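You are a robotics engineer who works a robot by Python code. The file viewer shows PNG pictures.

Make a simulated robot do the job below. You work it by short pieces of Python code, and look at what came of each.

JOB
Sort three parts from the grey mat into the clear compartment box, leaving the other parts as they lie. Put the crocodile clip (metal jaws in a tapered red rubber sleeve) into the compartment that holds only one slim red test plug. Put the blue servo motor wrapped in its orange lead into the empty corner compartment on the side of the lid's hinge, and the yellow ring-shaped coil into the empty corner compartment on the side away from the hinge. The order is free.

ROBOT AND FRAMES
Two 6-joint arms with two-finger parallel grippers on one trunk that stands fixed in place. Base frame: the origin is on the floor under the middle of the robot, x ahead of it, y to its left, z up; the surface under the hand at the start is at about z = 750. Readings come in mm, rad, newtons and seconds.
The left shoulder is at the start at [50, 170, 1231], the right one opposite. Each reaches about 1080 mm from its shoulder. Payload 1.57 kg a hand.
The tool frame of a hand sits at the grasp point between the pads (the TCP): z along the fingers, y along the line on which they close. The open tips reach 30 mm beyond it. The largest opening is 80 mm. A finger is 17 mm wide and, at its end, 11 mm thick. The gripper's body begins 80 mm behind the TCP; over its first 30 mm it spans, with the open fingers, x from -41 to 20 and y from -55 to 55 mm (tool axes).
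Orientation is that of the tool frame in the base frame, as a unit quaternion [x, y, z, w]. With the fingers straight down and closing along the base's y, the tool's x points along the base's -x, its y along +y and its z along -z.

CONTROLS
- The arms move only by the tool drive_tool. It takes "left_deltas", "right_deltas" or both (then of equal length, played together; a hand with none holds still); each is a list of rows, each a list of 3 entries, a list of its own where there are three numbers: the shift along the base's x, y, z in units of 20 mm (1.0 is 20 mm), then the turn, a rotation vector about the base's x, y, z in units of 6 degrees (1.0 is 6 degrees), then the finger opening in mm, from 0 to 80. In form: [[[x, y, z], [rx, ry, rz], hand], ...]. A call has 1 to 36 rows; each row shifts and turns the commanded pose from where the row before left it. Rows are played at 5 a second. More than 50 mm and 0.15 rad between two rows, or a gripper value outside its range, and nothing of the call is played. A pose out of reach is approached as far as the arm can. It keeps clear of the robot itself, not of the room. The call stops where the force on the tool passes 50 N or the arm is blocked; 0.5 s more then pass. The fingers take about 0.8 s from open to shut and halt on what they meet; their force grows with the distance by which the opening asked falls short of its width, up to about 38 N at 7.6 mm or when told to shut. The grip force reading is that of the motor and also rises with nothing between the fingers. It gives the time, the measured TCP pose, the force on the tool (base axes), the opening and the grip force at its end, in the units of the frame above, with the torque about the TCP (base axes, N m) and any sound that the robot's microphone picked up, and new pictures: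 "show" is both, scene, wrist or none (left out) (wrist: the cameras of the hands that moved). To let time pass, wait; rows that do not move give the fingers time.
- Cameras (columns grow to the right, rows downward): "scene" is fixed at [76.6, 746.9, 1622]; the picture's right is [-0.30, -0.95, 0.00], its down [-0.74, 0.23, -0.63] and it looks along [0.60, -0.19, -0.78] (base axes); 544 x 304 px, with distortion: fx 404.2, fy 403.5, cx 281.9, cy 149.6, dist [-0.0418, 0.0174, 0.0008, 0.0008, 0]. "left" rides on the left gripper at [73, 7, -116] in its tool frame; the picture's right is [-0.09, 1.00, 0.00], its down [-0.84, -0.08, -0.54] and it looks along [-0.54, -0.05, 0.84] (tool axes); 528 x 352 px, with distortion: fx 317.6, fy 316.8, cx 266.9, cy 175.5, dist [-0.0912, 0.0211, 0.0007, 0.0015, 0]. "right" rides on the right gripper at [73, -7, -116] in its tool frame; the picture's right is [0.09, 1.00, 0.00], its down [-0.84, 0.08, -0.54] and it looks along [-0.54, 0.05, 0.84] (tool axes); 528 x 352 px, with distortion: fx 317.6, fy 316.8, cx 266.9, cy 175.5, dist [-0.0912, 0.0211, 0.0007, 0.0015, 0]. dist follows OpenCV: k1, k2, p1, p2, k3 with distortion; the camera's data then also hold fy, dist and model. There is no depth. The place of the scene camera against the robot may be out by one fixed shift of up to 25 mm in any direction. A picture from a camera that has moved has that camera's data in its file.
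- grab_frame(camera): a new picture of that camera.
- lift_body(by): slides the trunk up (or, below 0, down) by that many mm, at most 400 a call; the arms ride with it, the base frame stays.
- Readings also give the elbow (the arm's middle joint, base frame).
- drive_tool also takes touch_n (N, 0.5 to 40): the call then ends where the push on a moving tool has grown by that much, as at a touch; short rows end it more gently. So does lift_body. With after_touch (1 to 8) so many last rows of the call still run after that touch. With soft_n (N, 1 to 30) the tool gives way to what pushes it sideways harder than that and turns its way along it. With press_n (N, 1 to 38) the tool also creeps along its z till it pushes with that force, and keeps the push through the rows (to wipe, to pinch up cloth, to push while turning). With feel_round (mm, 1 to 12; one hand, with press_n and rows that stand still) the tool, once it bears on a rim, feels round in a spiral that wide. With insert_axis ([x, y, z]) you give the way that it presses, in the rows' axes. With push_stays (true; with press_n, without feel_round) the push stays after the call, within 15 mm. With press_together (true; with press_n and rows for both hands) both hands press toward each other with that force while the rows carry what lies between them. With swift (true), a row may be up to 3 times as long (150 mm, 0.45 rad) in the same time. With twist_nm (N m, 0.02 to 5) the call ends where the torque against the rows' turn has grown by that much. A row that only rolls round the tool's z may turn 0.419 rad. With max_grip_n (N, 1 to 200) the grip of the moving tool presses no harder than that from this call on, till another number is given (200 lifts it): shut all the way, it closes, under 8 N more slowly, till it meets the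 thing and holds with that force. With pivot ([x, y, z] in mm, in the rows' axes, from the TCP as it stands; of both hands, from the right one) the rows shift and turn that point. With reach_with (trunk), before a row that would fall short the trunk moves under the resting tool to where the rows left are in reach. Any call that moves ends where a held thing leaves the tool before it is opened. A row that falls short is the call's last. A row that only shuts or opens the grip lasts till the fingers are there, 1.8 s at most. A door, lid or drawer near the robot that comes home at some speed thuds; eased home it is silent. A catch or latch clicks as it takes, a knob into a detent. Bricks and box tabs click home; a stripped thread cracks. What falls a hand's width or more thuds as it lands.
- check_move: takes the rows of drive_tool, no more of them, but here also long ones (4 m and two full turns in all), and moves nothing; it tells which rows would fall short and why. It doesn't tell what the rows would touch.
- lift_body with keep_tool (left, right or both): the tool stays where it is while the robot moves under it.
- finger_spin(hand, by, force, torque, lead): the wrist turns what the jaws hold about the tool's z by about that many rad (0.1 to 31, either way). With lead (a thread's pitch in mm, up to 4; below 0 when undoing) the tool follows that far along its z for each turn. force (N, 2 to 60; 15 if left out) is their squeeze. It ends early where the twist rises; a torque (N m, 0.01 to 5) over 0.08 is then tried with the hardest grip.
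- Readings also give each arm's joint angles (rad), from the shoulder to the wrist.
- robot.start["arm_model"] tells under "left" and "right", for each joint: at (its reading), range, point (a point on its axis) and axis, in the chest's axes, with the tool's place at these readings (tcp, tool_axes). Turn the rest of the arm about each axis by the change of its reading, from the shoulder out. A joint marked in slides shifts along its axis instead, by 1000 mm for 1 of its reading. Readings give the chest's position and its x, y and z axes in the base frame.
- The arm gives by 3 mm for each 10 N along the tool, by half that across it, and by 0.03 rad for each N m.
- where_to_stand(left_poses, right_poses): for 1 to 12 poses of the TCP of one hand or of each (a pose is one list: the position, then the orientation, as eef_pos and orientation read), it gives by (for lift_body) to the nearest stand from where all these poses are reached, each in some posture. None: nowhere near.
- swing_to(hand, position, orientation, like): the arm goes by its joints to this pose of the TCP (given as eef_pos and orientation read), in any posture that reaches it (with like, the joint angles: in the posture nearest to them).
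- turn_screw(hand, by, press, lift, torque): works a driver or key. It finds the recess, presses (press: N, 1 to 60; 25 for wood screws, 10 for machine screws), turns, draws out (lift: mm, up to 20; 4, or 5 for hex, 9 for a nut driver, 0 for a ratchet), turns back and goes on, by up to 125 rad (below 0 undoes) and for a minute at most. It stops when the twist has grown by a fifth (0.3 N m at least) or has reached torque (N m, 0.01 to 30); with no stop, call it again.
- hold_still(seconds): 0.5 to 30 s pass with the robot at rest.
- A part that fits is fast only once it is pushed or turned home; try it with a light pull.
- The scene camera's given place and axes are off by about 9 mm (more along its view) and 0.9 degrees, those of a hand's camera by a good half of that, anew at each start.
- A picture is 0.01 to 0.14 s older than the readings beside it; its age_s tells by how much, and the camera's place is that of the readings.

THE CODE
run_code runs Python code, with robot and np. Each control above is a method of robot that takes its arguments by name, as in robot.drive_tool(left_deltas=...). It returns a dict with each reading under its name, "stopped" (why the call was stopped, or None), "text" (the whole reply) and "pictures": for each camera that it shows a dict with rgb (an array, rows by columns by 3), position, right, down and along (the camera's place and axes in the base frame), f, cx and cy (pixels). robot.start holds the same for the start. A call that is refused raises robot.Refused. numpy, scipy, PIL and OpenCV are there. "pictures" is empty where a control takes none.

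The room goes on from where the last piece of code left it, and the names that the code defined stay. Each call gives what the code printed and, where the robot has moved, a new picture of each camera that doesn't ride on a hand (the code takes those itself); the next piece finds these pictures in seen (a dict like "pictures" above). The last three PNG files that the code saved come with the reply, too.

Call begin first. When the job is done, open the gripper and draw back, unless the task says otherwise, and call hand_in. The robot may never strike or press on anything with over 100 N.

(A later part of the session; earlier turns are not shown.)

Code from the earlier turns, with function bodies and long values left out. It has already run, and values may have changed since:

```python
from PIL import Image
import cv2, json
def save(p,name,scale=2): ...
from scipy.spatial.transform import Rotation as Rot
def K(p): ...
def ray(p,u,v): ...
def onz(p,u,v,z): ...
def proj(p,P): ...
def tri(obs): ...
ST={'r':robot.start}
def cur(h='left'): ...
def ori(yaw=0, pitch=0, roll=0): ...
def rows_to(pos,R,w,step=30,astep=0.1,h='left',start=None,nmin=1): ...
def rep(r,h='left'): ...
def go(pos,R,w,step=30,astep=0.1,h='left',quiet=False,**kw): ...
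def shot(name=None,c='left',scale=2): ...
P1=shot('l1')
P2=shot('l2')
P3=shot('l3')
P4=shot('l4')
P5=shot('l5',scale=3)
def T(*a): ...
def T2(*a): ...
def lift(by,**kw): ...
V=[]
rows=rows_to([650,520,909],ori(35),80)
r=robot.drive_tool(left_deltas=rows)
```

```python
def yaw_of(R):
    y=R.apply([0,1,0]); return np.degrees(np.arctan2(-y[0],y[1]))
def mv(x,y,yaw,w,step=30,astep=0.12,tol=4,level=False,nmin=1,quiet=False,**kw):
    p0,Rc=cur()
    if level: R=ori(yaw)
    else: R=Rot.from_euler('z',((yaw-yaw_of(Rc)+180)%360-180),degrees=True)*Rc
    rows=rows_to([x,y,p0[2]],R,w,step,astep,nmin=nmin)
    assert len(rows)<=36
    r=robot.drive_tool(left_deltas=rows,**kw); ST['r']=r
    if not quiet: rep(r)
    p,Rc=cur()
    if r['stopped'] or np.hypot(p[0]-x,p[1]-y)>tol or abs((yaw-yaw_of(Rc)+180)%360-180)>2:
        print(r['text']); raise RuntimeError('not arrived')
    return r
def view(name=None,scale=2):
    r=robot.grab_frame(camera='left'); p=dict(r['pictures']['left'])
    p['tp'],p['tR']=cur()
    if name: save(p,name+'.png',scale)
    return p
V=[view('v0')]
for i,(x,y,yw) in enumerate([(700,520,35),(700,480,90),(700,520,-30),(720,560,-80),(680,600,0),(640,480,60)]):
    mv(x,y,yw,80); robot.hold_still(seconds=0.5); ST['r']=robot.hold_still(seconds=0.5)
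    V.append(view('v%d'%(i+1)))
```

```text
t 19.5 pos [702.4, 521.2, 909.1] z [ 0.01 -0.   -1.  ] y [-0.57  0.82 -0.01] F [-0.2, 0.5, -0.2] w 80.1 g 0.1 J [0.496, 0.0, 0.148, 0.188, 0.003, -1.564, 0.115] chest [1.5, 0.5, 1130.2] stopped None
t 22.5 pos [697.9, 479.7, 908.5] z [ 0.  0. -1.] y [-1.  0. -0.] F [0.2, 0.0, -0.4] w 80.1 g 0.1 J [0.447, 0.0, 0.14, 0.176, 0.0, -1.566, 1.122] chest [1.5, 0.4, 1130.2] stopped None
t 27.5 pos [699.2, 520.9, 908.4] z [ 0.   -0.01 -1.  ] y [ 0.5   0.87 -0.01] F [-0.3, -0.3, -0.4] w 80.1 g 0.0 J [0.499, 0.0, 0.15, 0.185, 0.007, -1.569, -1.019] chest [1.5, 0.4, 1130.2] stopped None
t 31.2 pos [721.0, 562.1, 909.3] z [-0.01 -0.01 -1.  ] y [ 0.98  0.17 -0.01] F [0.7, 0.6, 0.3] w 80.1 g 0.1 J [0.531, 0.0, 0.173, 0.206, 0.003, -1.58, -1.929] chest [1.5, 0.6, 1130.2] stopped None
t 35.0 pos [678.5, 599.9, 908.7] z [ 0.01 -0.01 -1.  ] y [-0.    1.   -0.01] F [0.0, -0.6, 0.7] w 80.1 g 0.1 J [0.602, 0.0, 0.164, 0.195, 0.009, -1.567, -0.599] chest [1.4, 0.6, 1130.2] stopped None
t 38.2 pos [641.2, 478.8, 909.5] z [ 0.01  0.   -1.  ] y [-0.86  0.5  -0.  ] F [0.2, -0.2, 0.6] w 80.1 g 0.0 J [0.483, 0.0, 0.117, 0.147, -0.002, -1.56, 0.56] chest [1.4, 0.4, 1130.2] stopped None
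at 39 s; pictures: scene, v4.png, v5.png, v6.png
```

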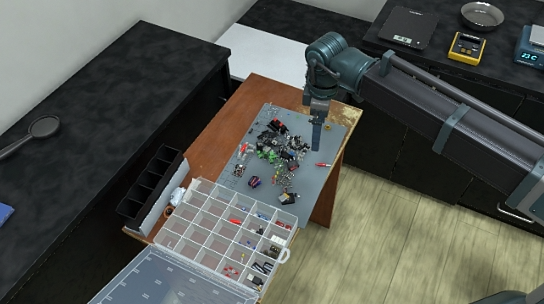

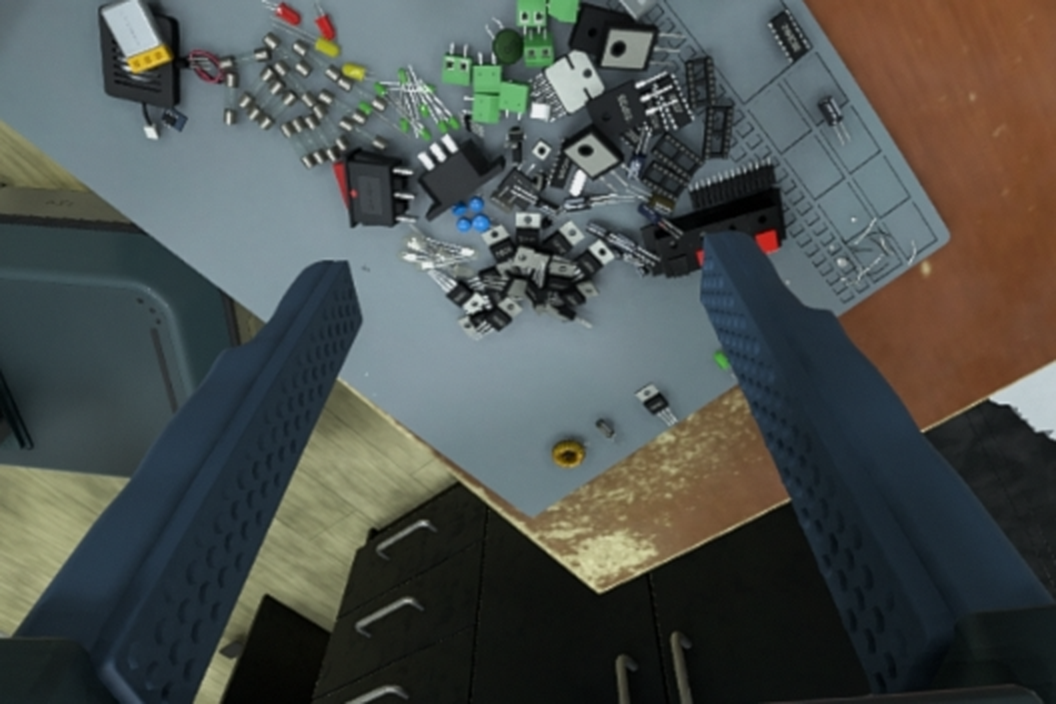

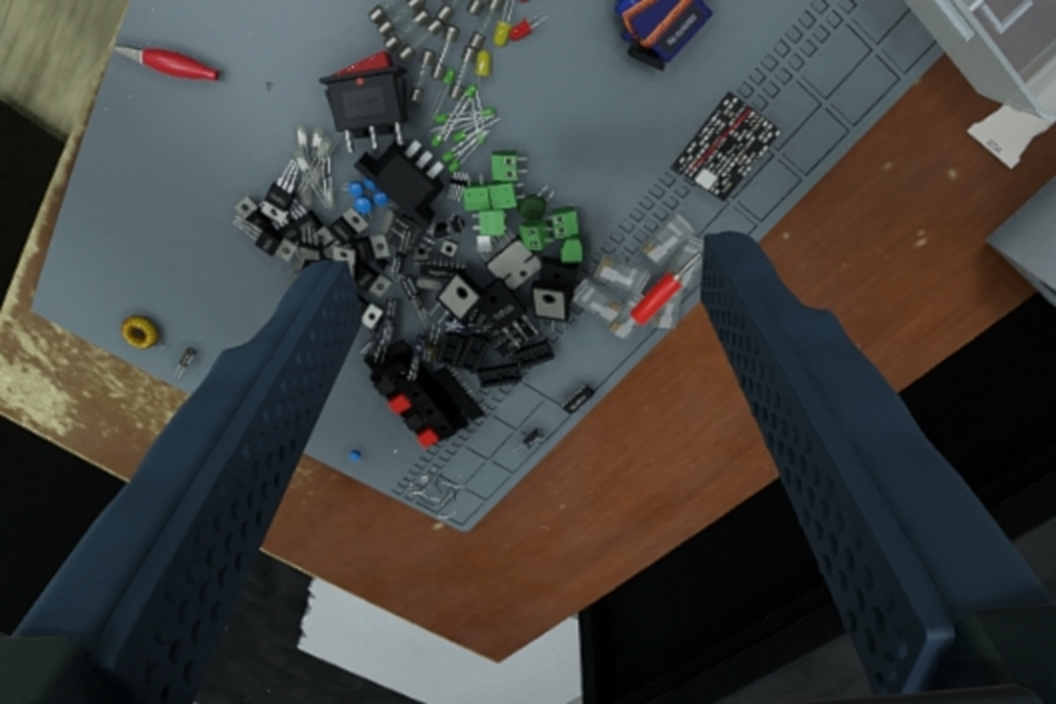

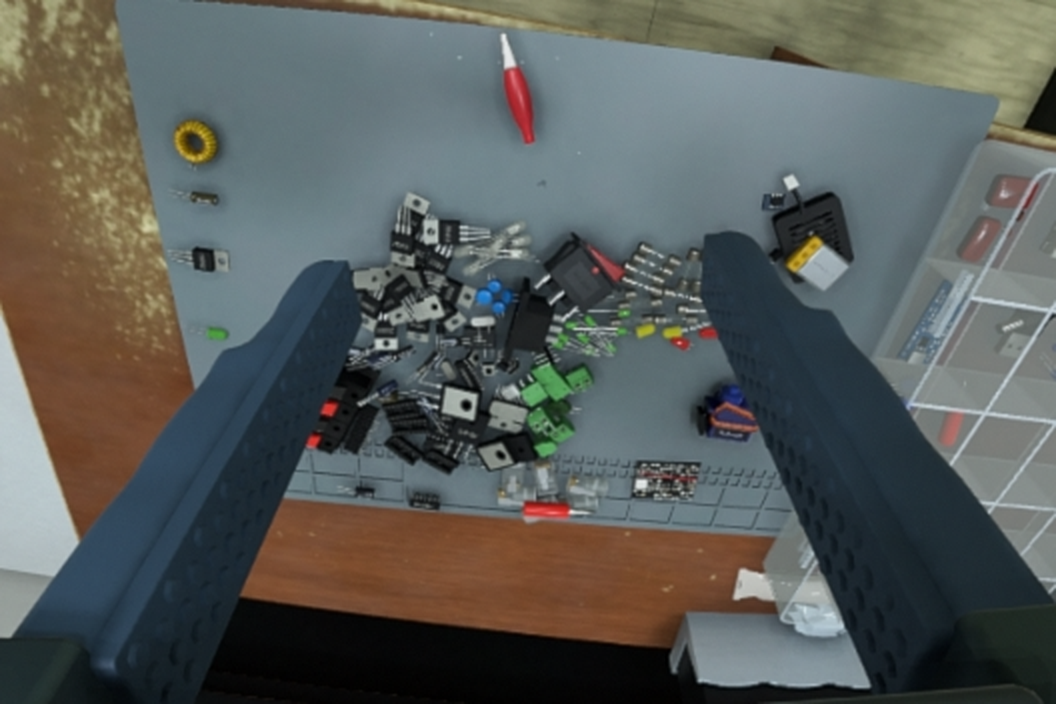

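```python
from scipy.optimize import least_squares
def ortho(p,z,x0,y0,n,res,yaw=0,m=None):
    # top view centred at x0,y0; picture down = heading yaw, right = yaw+90
    m=m or n
    a=np.radians(yaw); e1=np.array([np.cos(a),np.sin(a)]); e2=np.array([-np.sin(a),np.cos(a)])
    jj,ii=np.meshgrid(np.arange(m),np.arange(n))
    XY=np.array([x0,y0])+((ii-n/2)*res)[...,None]*e1+((jj-m/2)*res)[...,None]*e2
    P=np.concatenate([XY,np.full((n,m,1),z)],2).reshape(-1,3)-p['position']
    C=np.stack([P@p['right'],P@p['down'],P@p['along']],1)
    x=C[:,0]/C[:,2];y=C[:,1]/C[:,2];r2=x*x+y*y;k1,k2,p1,p2,k3=p['dist']
    f=1+k1*r2+k2*r2*r2
    u=p['f']*(x*f+2*p1*x*y+p2*(r2+2*x*x))+p['cx'];v=p['fy']*(y*f+p1*(r2+2*y*y)+2*p2*x*y)+p['cy']
    bad=(C[:,2]<=0)|(r2>2.0);u[bad]=-100
    u=u.reshape(n,m).astype(np.float32);v=v.reshape(n,m).astype(np.float32)
    return cv2.remap(p['rgb'],u,v,cv2.INTER_CUBIC),u,v,XY
fm=np.full((352,528),255,np.uint8)
cv2.fillPoly(fm,[np.array([(145,125),(180,125),(187,165),(105,352),(0,352),(0,305),(105,170)]),np.array([(346,110),(385,110),(425,155),(528,280),(528,352),(430,352),(345,150)])],0)
fm[340:]=0
ALL=[P1,P2,P3,P4,P5]+V
sift=cv2.SIFT_create(contrastThreshold=0.02)
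FE=[]
for p in ALL:
    im,u,v,XY=ortho(p,768,680,580,1100,0.5)
    mk=cv2.remap(fm,u,v,cv2.INTER_NEAREST); mk=cv2.erode(mk,np.ones((15,15),np.uint8))
    kp,de=sift.detectAndCompute(cv2.cvtColor(im,cv2.COLOR_RGB2GRAY),mk)
    pts=np.array([k.pt for k in kp],np.float32)
    uu=cv2.remap(u,pts[:,0][None],pts[:,1][None],cv2.INTER_LINEAR)[0];vv=cv2.remap(v,pts[:,0][None],pts[:,1][None],cv2.INTER_LINEAR)[0]
    FE.append((pts,de,np.stack([uu,vv],1)))
M=[]
bf=cv2.BFMatcher()
for i in range(len(ALL)):
    for j in range(i+1,len(ALL)):
        ms=bf.knnMatch(FE[i][1],FE[j][1],k=2)
        g=[a for a,b in ms if a.distance<0.7*b.distance and np.linalg.norm(FE[i][0][a.queryIdx]-FE[j][0][a.trainIdx])<40]
        if len(g)>=8:
            M.append((i,j,np.array([FE[i][2][a.queryIdx] for a in g]),np.array([FE[j][2][a.trainIdx] for a in g])))
print([(i,j,len(a)) for i,j,a,b in M])
for p in V[:3]:
    Rc=np.stack([p['right'],p['down'],p['along']],1)
    print(p['tR'].inv().apply(p['position']-p['tp']),(p['tR'].inv().as_matrix()@Rc).T.round(4).tolist())
```

```text
[(0, 1, 221), (0, 2, 161), (0, 3, 11), (0, 4, 23), (0, 5, 305), (0, 6, 471), (0, 7, 220), (0, 8, 211), (0, 9, 143), (0, 10, 166), (0, 11, 315), (1, 2, 181), (1, 5, 215), (1, 6, 190), (1, 7, 65), (1, 8, 112), (1, 9, 99), (1, 10, 73), (1, 11, 259), (2, 3, 71), (2, 4, 9), (2, 5, 174), (2, 6, 142), (2, 7, 28), (2, 8, 150), (2, 10, 115), (2, 11, 157), (3, 4, 30), (3, 5, 37), (3, 6, 25), (3, 8, 27), (3, 9, 9), (3, 10, 98), (3, 11, 14), (4, 5, 12), (4, 6, 12), (4, 8, 8), (4, 9, 10), (4, 10, 63), (4, 11, 10), (5, 6, 534), (5, 7, 66), (5, 8, 203), (5, 9, 152), (5, 10, 150), (5, 11, 389), (6, 7, 182), (6, 8, 249), (6, 9, 132), (6, 10, 174), (6, 11, 381), (7, 8, 49), (7, 9, 18), (7, 10, 25), (7, 11, 182), (8, 9, 192), (8, 10, 229), (8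, 11, 161), (9, 10, 143), (9, 11, 46), (10, 11, 79)]
[  71.47    6.43 -117.46] [[-0.0914, 0.9958, -0.0013], [-0.8349, -0.0774, -0.5449], [-0.5428, -0.0486, 0.8384]]
[  73.73    7.82 -115.71] [[-0.0938, 0.9955, 0.0022], [-0.8356, -0.0775, -0.5438], [-0.5413, -0.0528, 0.8391]]
[  71.47    6.53 -118.41] [[-0.0915, 0.9957, 0.0031], [-0.8365, -0.075, -0.5428], [-0.5402, -0.0523, 0.8399]]
at 39 s; pictures: none, as the robot has not moved
```

```python
def nrm(p,uv):
    x=cv2.undistortPoints(np.array(uv,float)[:,None],K(p),np.array(p['dist'],float))[:,0]
    d=np.c_[x,np.ones(len(x))]; return d/np.linalg.norm(d,axis=1)[:,None]
def camR(p):
    return Rot.from_matrix(np.stack([p['right'],p['down'],p['along']],1))
def fit(ALL,M,sp=0.7,sr=0.002,x0=None):
    rng=np.random.default_rng(0)
    MM=[]
    for i,j,a,b in M:
        k=rng.permutation(len(a))[:80]; MM.append((i,j,nrm(ALL[i],a[k]),nrm(ALL[j],b[k])))
    n=len(ALL); Rs=[camR(p) for p in ALL]
    def poses(x):
        out=[]
        for k,p in enumerate(ALL):
            e=x[6+6*k:12+6*k]
            out.append((p['position']+Rs[k].apply(x[:3])+e[:3],(Rot.from_rotvec(e[3:]/1000)*Rs[k]*Rot.from_rotvec(x[3:6]/1000)).as_matrix()))
        return out
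    def res(x):
        ps=poses(x); o=[]
        for i,j,a,b in MM:
            da=a@ps[i][1].T;db=b@ps[j][1].T;t=ps[j][0]-ps[i][0];t=t/np.linalg.norm(t)
            na=np.cross(t,da);nb=np.cross(t,db)
            e=(na*db).sum(1)/np.sqrt((na**2).sum(1)+(nb**2).sum(1))*317/0.4
            o.append(np.sign(e)*np.sqrt(np.log1p(e*e)))
        e=x[6:].reshape(-1,6)
        o+= [(e[:,:3]/sp).ravel(),(e[:,3:]/1000/sr).ravel(),x[:3]/3.5,x[3:6]/6]
        return np.concatenate(o)
    s=least_squares(res,np.zeros(6+6*n) if x0 is None else x0)
    cov=np.linalg.inv(s.jac.T@s.jac)
    print('he',s.x[:6],'sd',np.sqrt(np.diag(cov))[:6],'rms',np.sqrt(np.mean(s.fun**2)))
    return s.x,poses(s.x)
X,PS=fit(ALL,M)
print(X[6:].reshape(-1,6))
```

```text
he [ 2.68  6.57  4.38  1.38 -0.77 -9.77] sd [0.41 1.95 2.93 1.06 1.37 1.75] rms 0.5038719511990579
[[-0.01  0.51 -0.96  1.18  0.15  0.49]
 [-0.24  0.21 -0.24  0.16 -1.4   0.71]
 [ 0.72  0.66 -0.15 -0.2  -0.56  1.33]
 [-0.57 -0.13  0.45 -1.32 -0.21 -0.75]
 [ 0.06  0.27  0.49  0.96 -1.76 -0.88]
 [-0.92 -0.42 -0.03  0.7   1.52 -0.31]
 [ 0.83 -0.55  0.82 -0.18  0.29  0.1 ]
 [ 0.08 -0.63 -0.61 -2.08  1.16 -0.02]
 [ 0.33  0.42 -0.13  0.1  -1.01  0.6 ]
 [-0.76 -0.29  0.64 -0.1   1.43 -1.54]
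 [ 0.53 -0.12 -0.36 -0.07  0.4   0.17]
 [-0.05  0.06  0.09 -0.72 -0.56  0.94]]
at 39 s; pictures: none, as the robot has not moved
```

```python
HE=X[:6].copy()
def cal(p,he=None):
    he=HE if he is None else he
    q=dict(p); R=camR(p); q['position']=p['position']+R.apply(he[:3]); Rm=(R*Rot.from_rotvec(he[3:]/1000)).as_matrix()
    q['right'],q['down'],q['along']=Rm.T; return q
Rn=np.array([[-0.0914,0.9958,0],[-0.8373,-0.0768,-0.5413],[-0.539,-0.0495,0.8408]])
TC=dict(V[0]); TC['position']=np.array([72.6,7,-116.4]); Rn=Rot.from_matrix(Rn.T).as_matrix().T; TC['right'],TC['down'],TC['along']=Rn
def crop(p,u0,v0,u1,v1,s,marks=(),name=None):
    im=np.array(Image.fromarray(p['rgb'][v0:v1,u0:u1]).resize(((u1-u0)*s,(v1-v0)*s),Image.BICUBIC))
    for uv,col in marks:
        for u,v in uv: cv2.drawMarker(im,(int(round((u-u0+.5)*s-.5)),int(round((v-v0+.5)*s-.5))),col,cv2.MARKER_CROSS,9,1)
    if name: Image.fromarray(im).save(name+'.png')
    return im
tips=[(x,y,z) for x in (-8.5,8.5) for y in (-40,40) for z in (30,0)]
print(proj(TC,tips),proj(cal(TC),tips))
crop(V[0],120,90,420,220,5,[(proj(TC,tips),(255,0,0)),(proj(cal(TC),tips),(0,255,0))],'a');
```

```text
[[193.4  161.12]
 [180.69 194.1 ]
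 [343.96 149.05]
 [357.74 180.83]
 [186.35 132.39]
 [171.35 162.19]
 [345.15 118.89]
 [360.24 146.99]] [[186.98 147.89]
 [172.28 179.4 ]
 [341.4  136.63]
 [354.82 167.04]
 [179.74 117.67]
 [162.52 145.43]
 [342.68 104.92]
 [357.43 131.01]]
at 39 s; pictures: a.png
```

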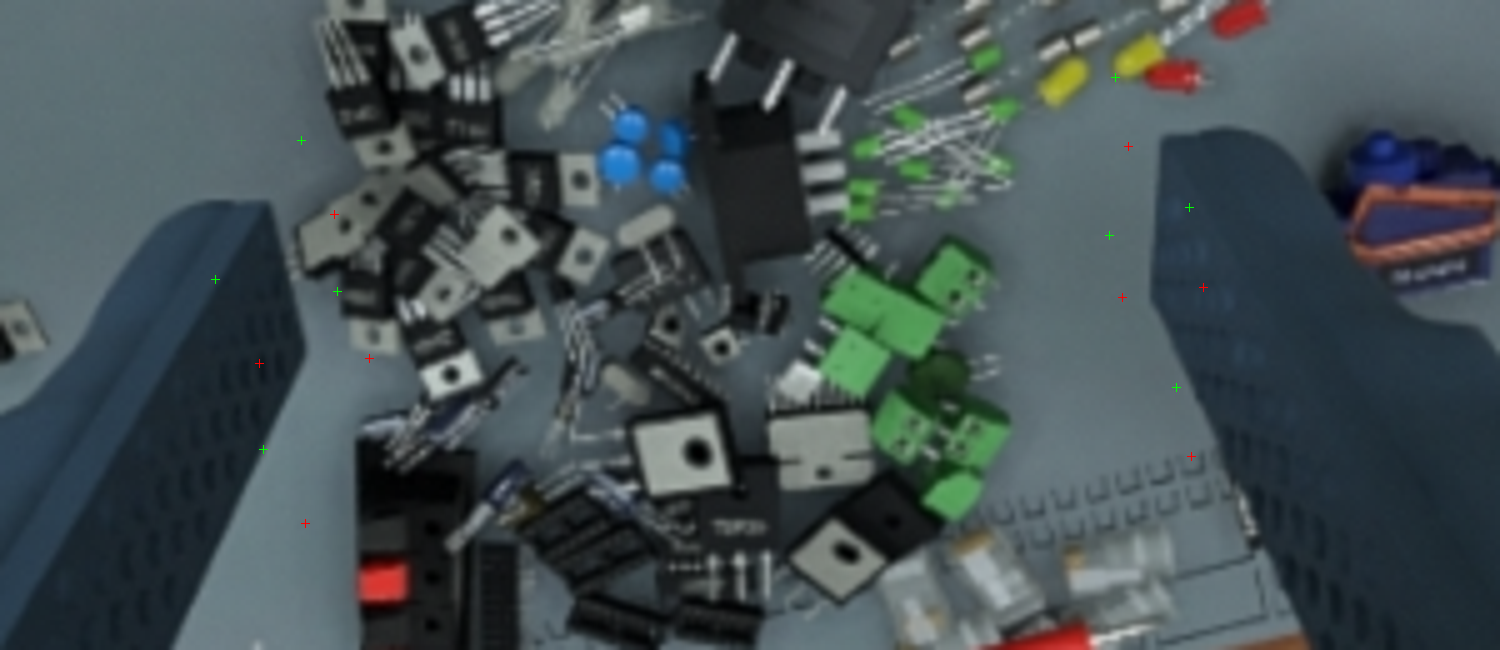

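```python
def grip(w,n=1,**kw):
    r=robot.drive_tool(left_deltas=[[[0,0,0],[0,0,0],float(w)]]*n,**kw); ST['r']=r; rep(r); return r
mv(690,440,45,80)
G={}
for w in (80,50,20,0):
    grip(w,3); G[w]=view()
ims=[crop(G[w],150,100,390,190,6) for w in G]
Image.fromarray(np.vstack(ims[:2])).save('a.png');Image.fromarray(np.vstack(ims[2:])).save('b.png')
save(G[20],'c.png')
```

```text
t 40.2 pos [688.7, 440.5, 909.2] z [ 0.01  0.   -1.  ] y [-0.71  0.7  -0.01] F [0.4, -0.6, -0.5] w 80.1 g 0.0 J [0.4, 0.0, 0.131, 0.161, 0.002, -1.56, 0.389] chest [1.4, 0.4, 1130.2] stopped None
t 40.8 pos [688.7, 440.6, 909.2] z [ 0.01 -0.   -1.  ] y [-0.71  0.7  -0.01] F [-1.1, 0.6, 0.8] w 80.1 g 0.1 J [0.401, 0.0, 0.131, 0.161, 0.003, -1.56, 0.389] chest [1.4, 0.3, 1130.2] stopped None
t 42.2 pos [688.5, 440.3, 909.2] z [ 0.01  0.   -1.  ] y [-0.71  0.7  -0.01] F [0.2, 0.6, -0.7] w 49.8 g 0.1 J [0.401, 0.0, 0.131, 0.161, 0.003, -1.562, 0.389] chest [1.4, 0.3, 1130.2] stopped None
t 43.6 pos [688.6, 441.0, 909.2] z [ 0.01  0.   -1.  ] y [-0.71  0.7  -0.01] F [0.0, 1.3, 0.3] w 19.8 g 0.1 J [0.401, 0.0, 0.131, 0.161, 0.003, -1.564, 0.389] chest [1.4, 0.3, 1130.2] stopped None
t 44.8 pos [688.5, 440.6, 909.2] z [ 0.01  0.   -1.  ] y [-0.71  0.7  -0.  ] F [0.0, 0.5, -0.5] w 0.0 g 29.5 J [0.401, 0.0, 0.131, 0.161, 0.003, -1.564, 0.389] chest [1.4, 0.3, 1130.2] stopped None
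at 45 s; pictures: scene, a.png, b.png, c.png
```

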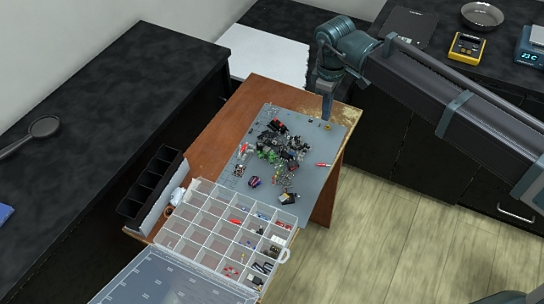

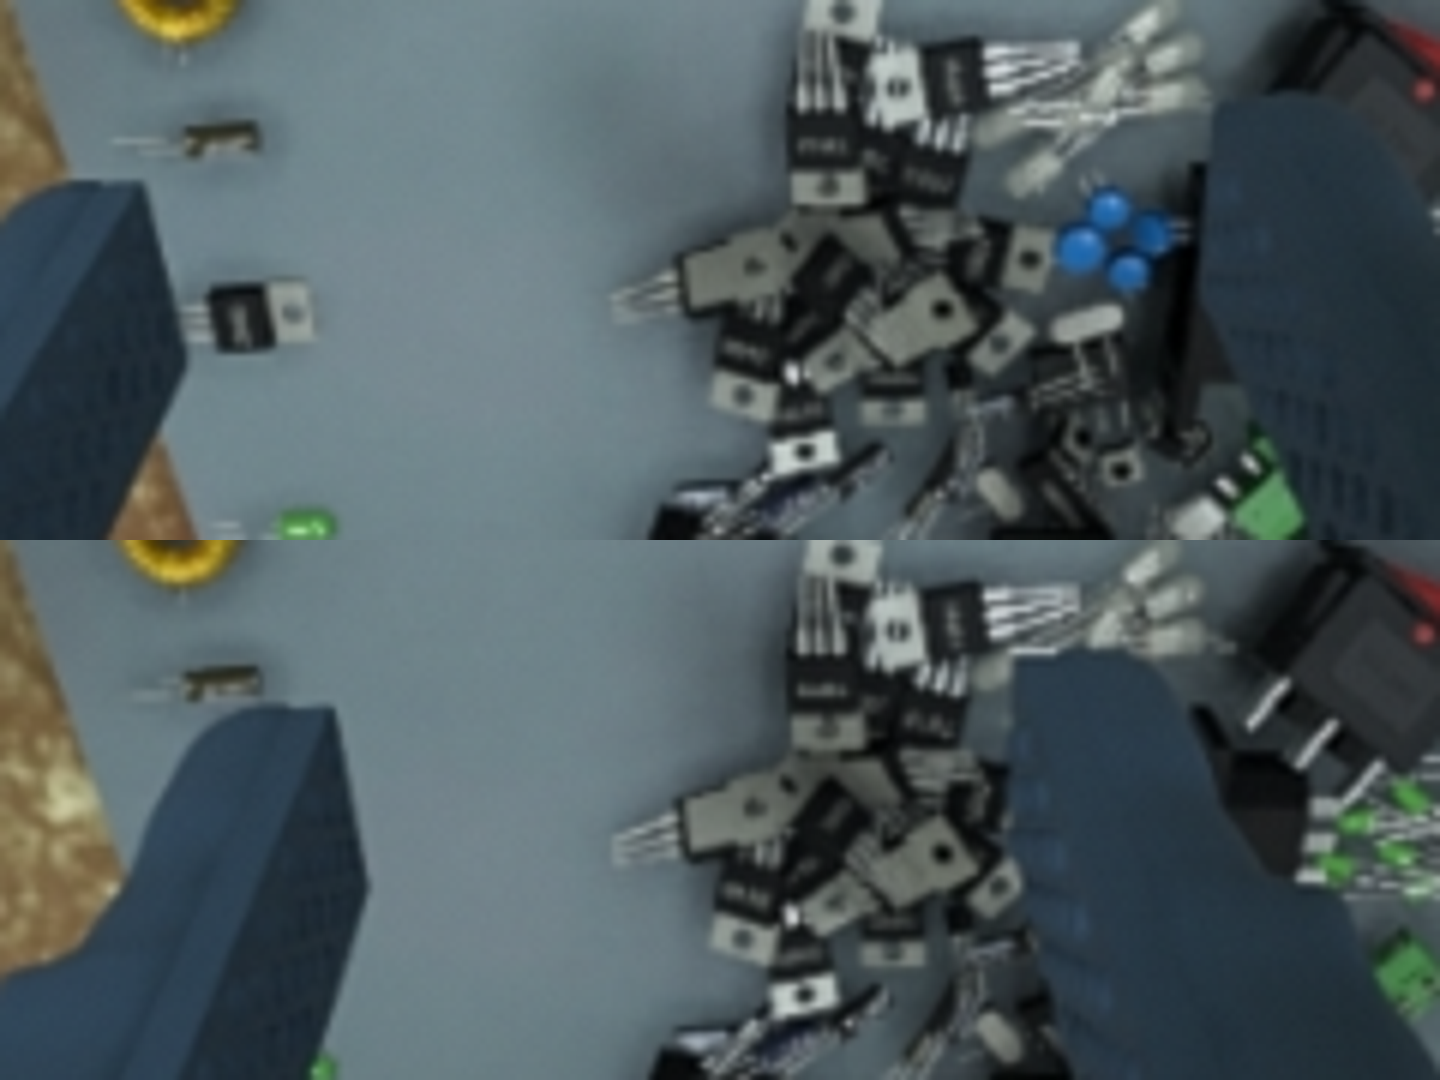

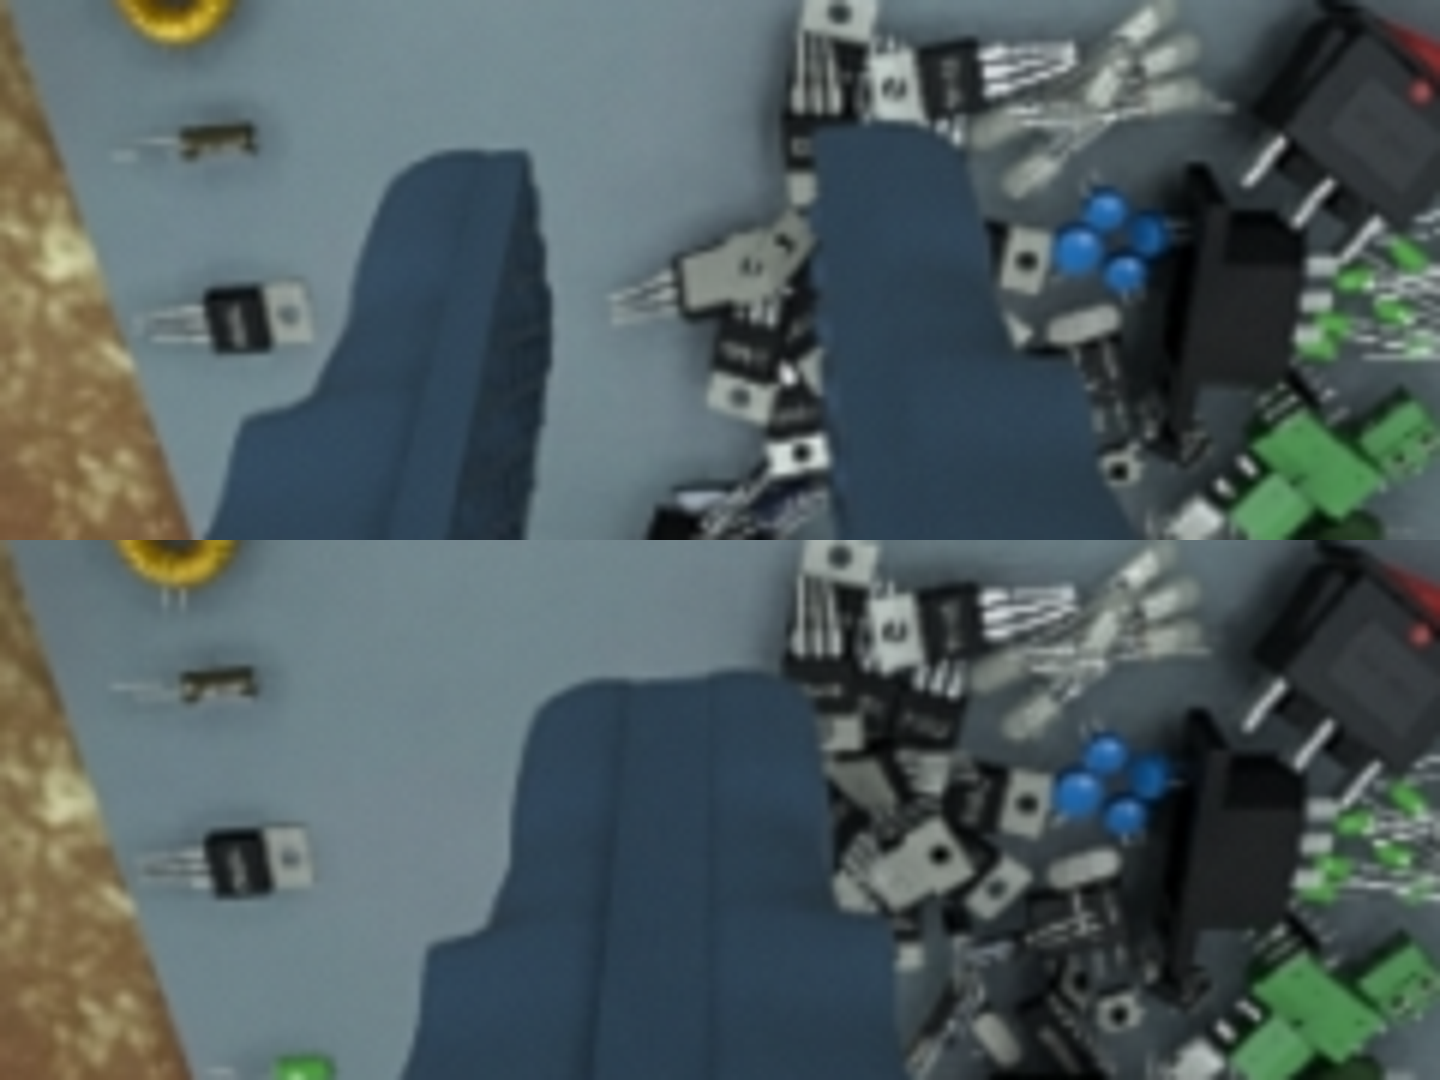

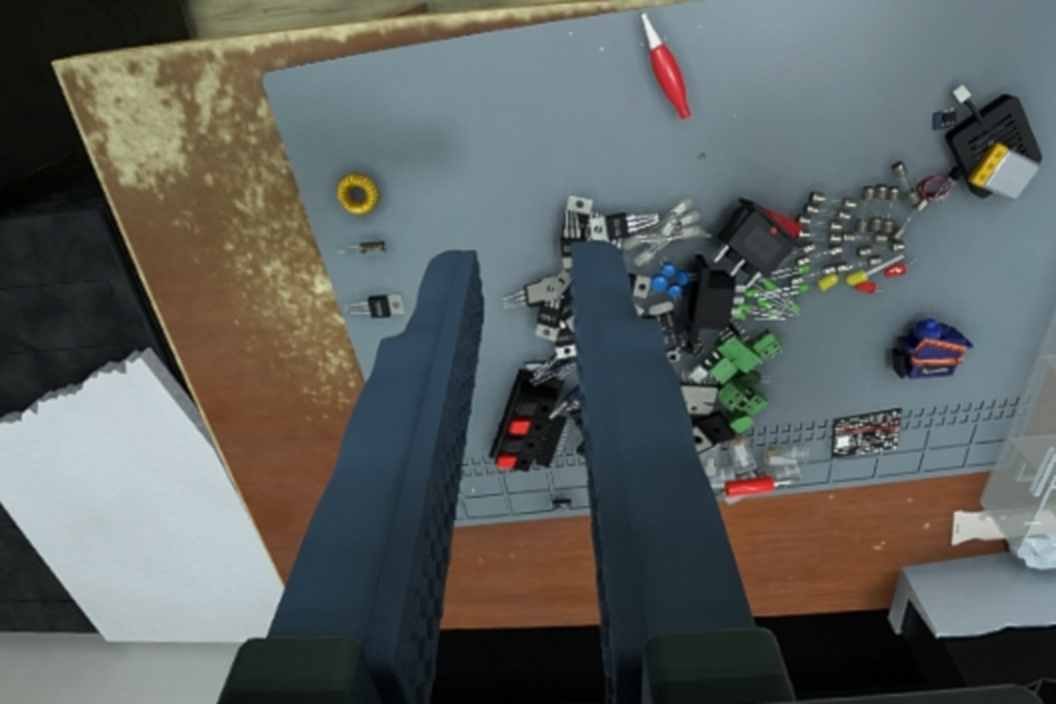

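```python
def px(u,v,u0=150,v0=100,s=6): return (u0+(u+.5)/s-.5,v0+(v+.5)/s-.5)
obsN=[(-1,80.1,143,182),(1,80.1,1213,103),(-1,49.8,333,167),(1,49.8,1015,118),(-1,19.8,527,151),(1,19.8,817,128)]
obsF=[(-1,80.1,187,360),(1,80.1,1200,295),(-1,49.8,369,345),(1,49.8,1007,305)]
for cam,nm in((TC,'nom'),(cal(TC),'cal')):
  for obs in (obsN,obsF):
    def f(x): return np.concatenate([proj(cam,[x[0],x[1]+s*(w+x[3])/2,x[2]])[0]-px(u,v) for s,w,u,v in obs])
    s=least_squares(f,[0,0,25,0]); print(nm,s.x,np.abs(s.fun).max())
```

```text
nom [14.85 -0.86 18.53  2.49] 1.0747541128233422
nom [-0.23 -1.15 16.47  1.2 ] 1.5540328853770689
cal [ 6.96  0.74 18.7   2.49] 0.43067116893473667
cal [-8.13  0.58 16.68  1.21] 0.7483416522566131
at 45 s; pictures: none, as the robot has not moved
```

```python
CA=[]
for p,(o,Rm) in zip(ALL,PS):
    q=dict(p);q['position']=o;q['right'],q['down'],q['along']=Rm.T;CA.append(q)
PT=[]
for i,j,a,b in M:
    if np.linalg.norm(CA[i]['position']-CA[j]['position'])<70: continue
    for k in range(len(a)):
        Xp,e=tri([(CA[i],*a[k]),(CA[j],*b[k])])
        if max(e)<0.3: PT.append(Xp)
PT=np.array(PT)
h,e=np.histogram(PT[:,2],np.arange(755,790,1));print(list(zip(e,h)))
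def grid(im,x0,y0,res,yaw,step=10):
    im=im.copy();n,m=im.shape[:2]
    for k in range(-30,31):
        d=int(round(k*step/res))
        for l in range(-30,31):
            d2=int(round(l*step/res))
            if 0<=n//2+d<n and 0<=m//2+d2<m: cv2.drawMarker(im,(m//2+d2,n//2+d),(255,255,0) if (k or l) else (255,0,255),cv2.MARKER_CROSS,5 if (k or l) else 15,1)
    return im
def tops(ps,z,x0,y0,n=400,res=0.15,yaw=0,name='a',cols=4,m=None):
    ims=[grid(ortho(p,z,x0,y0,n,res,yaw,m)[0],x0,y0,res,yaw) for p in ps]
    while len(ims)%cols and len(ims)>cols: ims.append(ims[0]*0)
    Image.fromarray(np.vstack([np.hstack(ims[i:i+cols]) for i in range(0,len(ims),cols)])).save(name+'.png')
tops([CA[i] for i in (0,1,5,6,7,8,10,11)],770,743,393,name='a')
tops([CA[i] for i in (1,2,3,5,6,8,10,11)],780,628,642,name='b')
tops([CA[i] for i in (1,2,3,5,10,11)]+[cal(G[20]),cal(G[0])],770,625,455,name='c')
```

```text
[(np.int64(755), np.int64(2)), (np.int64(756), np.int64(1)), (np.int64(757), np.int64(3)), (np.int64(758), np.int64(5)), (np.int64(759), np.int64(9)), (np.int64(760), np.int64(35)), (np.int64(761), np.int64(388)), (np.int64(762), np.int64(2856)), (np.int64(763), np.int64(418)), (np.int64(764), np.int64(186)), (np.int64(765), np.int64(212)), (np.int64(766), np.int64(233)), (np.int64(767), np.int64(244)), (np.int64(768), np.int64(223)), (np.int64(769), np.int64(357)), (np.int64(770), np.int64(252)), (np.int64(771), np.int64(175)), (np.int64(772), np.int64(227)), (np.int64(773), np.int64(167)), (np.int64(774), np.int64(162)), (np.int64(775), np.int64(113)), (np.int64(776), np.int64(53)), (np.int64(777), np.int64(52)), (np.int64(778), np.int64(55)), (np.int64(779), np.int64(72)), (np.int64(780), np.int64(17)), (np.int64(781), np.int64(20)), (np.int64(782), np.int64(12)), (np.int64(783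), np.int64(8)), (np.int64(784), np.int64(5)), (np.int64(785), np.int64(3)), (np.int64(786), np.int64(1)), (np.int64(787), np.int64(1)), (np.int64(788), np.int64(2))]
at 45 s; pictures: a.png, b.png, c.png
```

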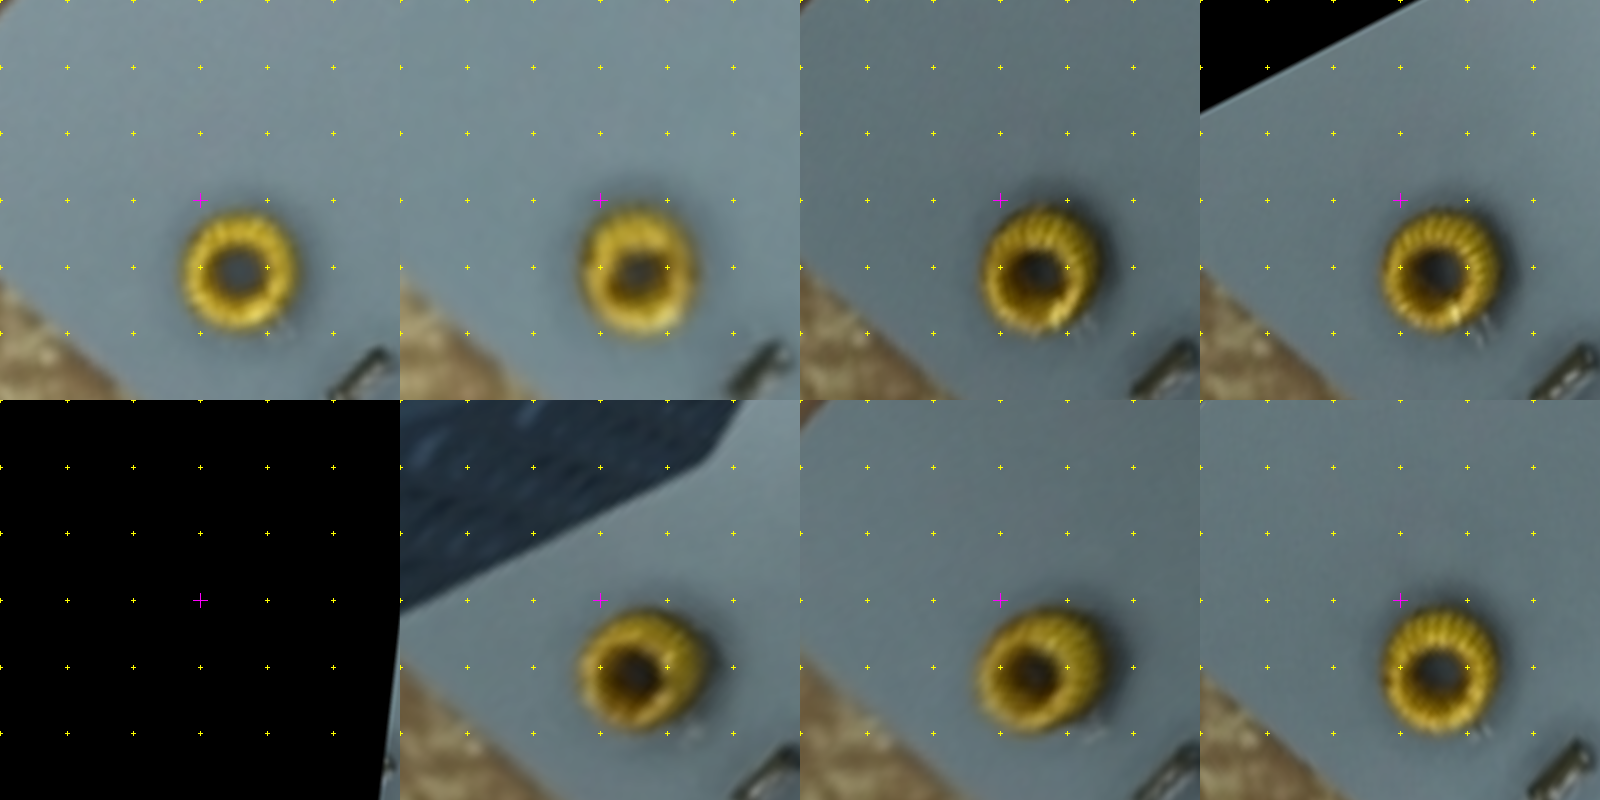

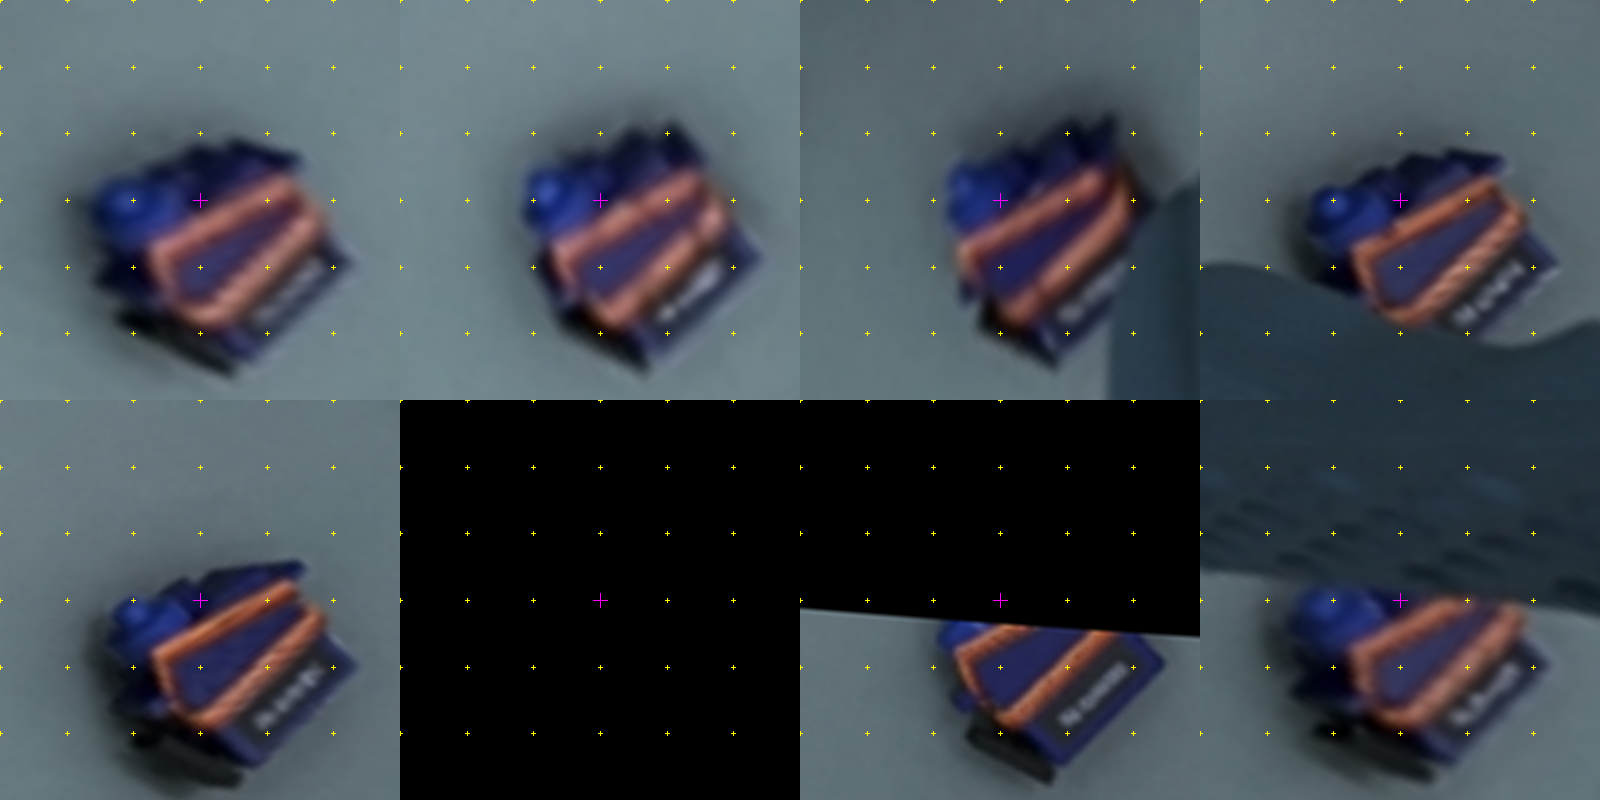

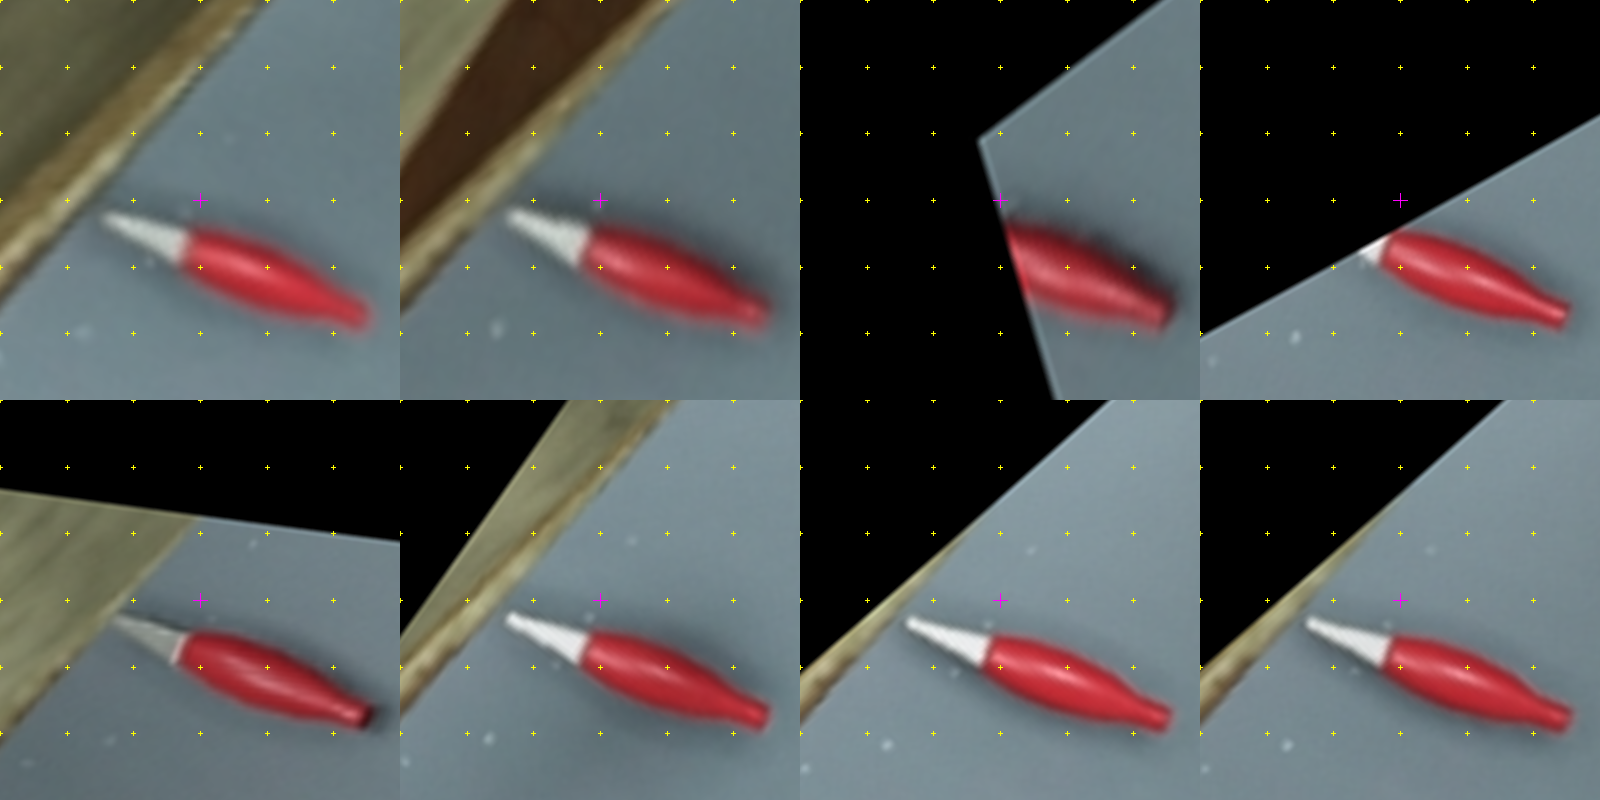

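```python
B=[]
for i,(x,y,yw) in enumerate([(640,650,45),(560,700,45),(600,770,45),(540,830,45),(560,770,100),(560,760,-10)]):
    mv(x,y,yw,80); ST['r']=robot.hold_still(seconds=0.5)
    B.append(cal(view('b%d'%i)))
tops(B[1:],803,540,740,n=700,res=0.5,yaw=45,name='a',cols=3,m=560)
save(B[0],'b.png',3);save(B[3],'c.png',3)
```

```text
t 46.8 pos [638.8, 651.4, 909.6] z [ 0.01 -0.   -1.  ] y [-0.7   0.71 -0.01] F [-0.3, 0.0, 0.3] w 79.9 g 0.1 J [0.686, 0.0, 0.166, 0.194, 0.003, -1.567, 0.096] chest [1.4, 0.8, 1130.2] stopped None
t 48.7 pos [562.5, 697.3, 908.5] z [ 0. -0. -1.] y [-0.71  0.71 -0.  ] F [0.8, -0.3, 0.2] w 79.9 g 0.1 J [0.801, 0.0, 0.154, 0.18, 0.003, -1.566, -0.017] chest [1.3, 0.8, 1130.2] stopped None
t 50.7 pos [597.3, 770.0, 908.2] z [ 0.  0. -1.] y [-0.71  0.71 -0.  ] F [-1.2, 0.6, 0.2] w 79.9 g 0.0 J [0.833, 0.0, 0.192, 0.218, 0.003, -1.566, -0.049] chest [1.3, 0.9, 1130.2] stopped None
t 52.3 pos [541.1, 834.1, 910.3] z [ 0. -0. -1.] y [-0.7   0.71 -0.  ] F [-0.7, -0.6, 0.1] w 79.9 g 0.1 J [0.935, 0.0, 0.199, 0.225, 0.005, -1.567, -0.154] chest [1.2, 1.1, 1130.2] stopped None
clock: 52.3
left_eef_pos: [541.1, 834.1, 910.3]
left_orientation: [-0.381, 0.924, -0.001, 0.002]
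left_ft_force: [-0.7, -0.6, 0.1]
left_wrist_torque: [-0.04, 0.03, -0.01]
left_width: 79.9
left_grasp_force: 0.1
left_joint angles: [0.935, 0.0, 0.199, 0.225, 0.005, -1.567, -0.154]
left_elbow: [480.6, 751.9, 1130.7]
right_eef_pos: [495.8, -198.1, 909.2]
right_orientation: [0.0, 1.0, 0.0, -0.001]
right_ft_force: [-0.1, 0.3, -0.4]
right_wrist_torque: [-0.02, 0.01, 0.02]
right_width: 79.9
right_grasp_force: 0.0
right_joint angles: [0.066, 0.0, 0.002, 0.044, 0.0, -1.573, -0.066]
right_elbow: [395.6, -192.4, 1129.4]
left joints allow a turn about the tool's z of: [2.793, -3.142]
trunk travel left (down, up): [-636.0, 334.0]
chest position: [1.2, 1.1, 1130.2]
chest axes: [[1.0, -0.0002, -0.001], [0.0002, 1.0, -0.001], [0.001, 0.001, 1.0]]
Traceback (most recent call last):
  File "code18", line 4, in <module>
    mv(x,y,yw,80); ST['r']=robot.hold_still(seconds=0.5)
    ~~^^^^^^^^^^^
  File "code11", line 14, in mv
    print(r['text']); raise RuntimeError('not arrived')
                      ^^^^^^^^^^^^^^^^^^^^^^^^^^^^^^^^^
RuntimeError: not arrived
at 52 s; pictures: scene, b0.png, b1.png, b2.png
```

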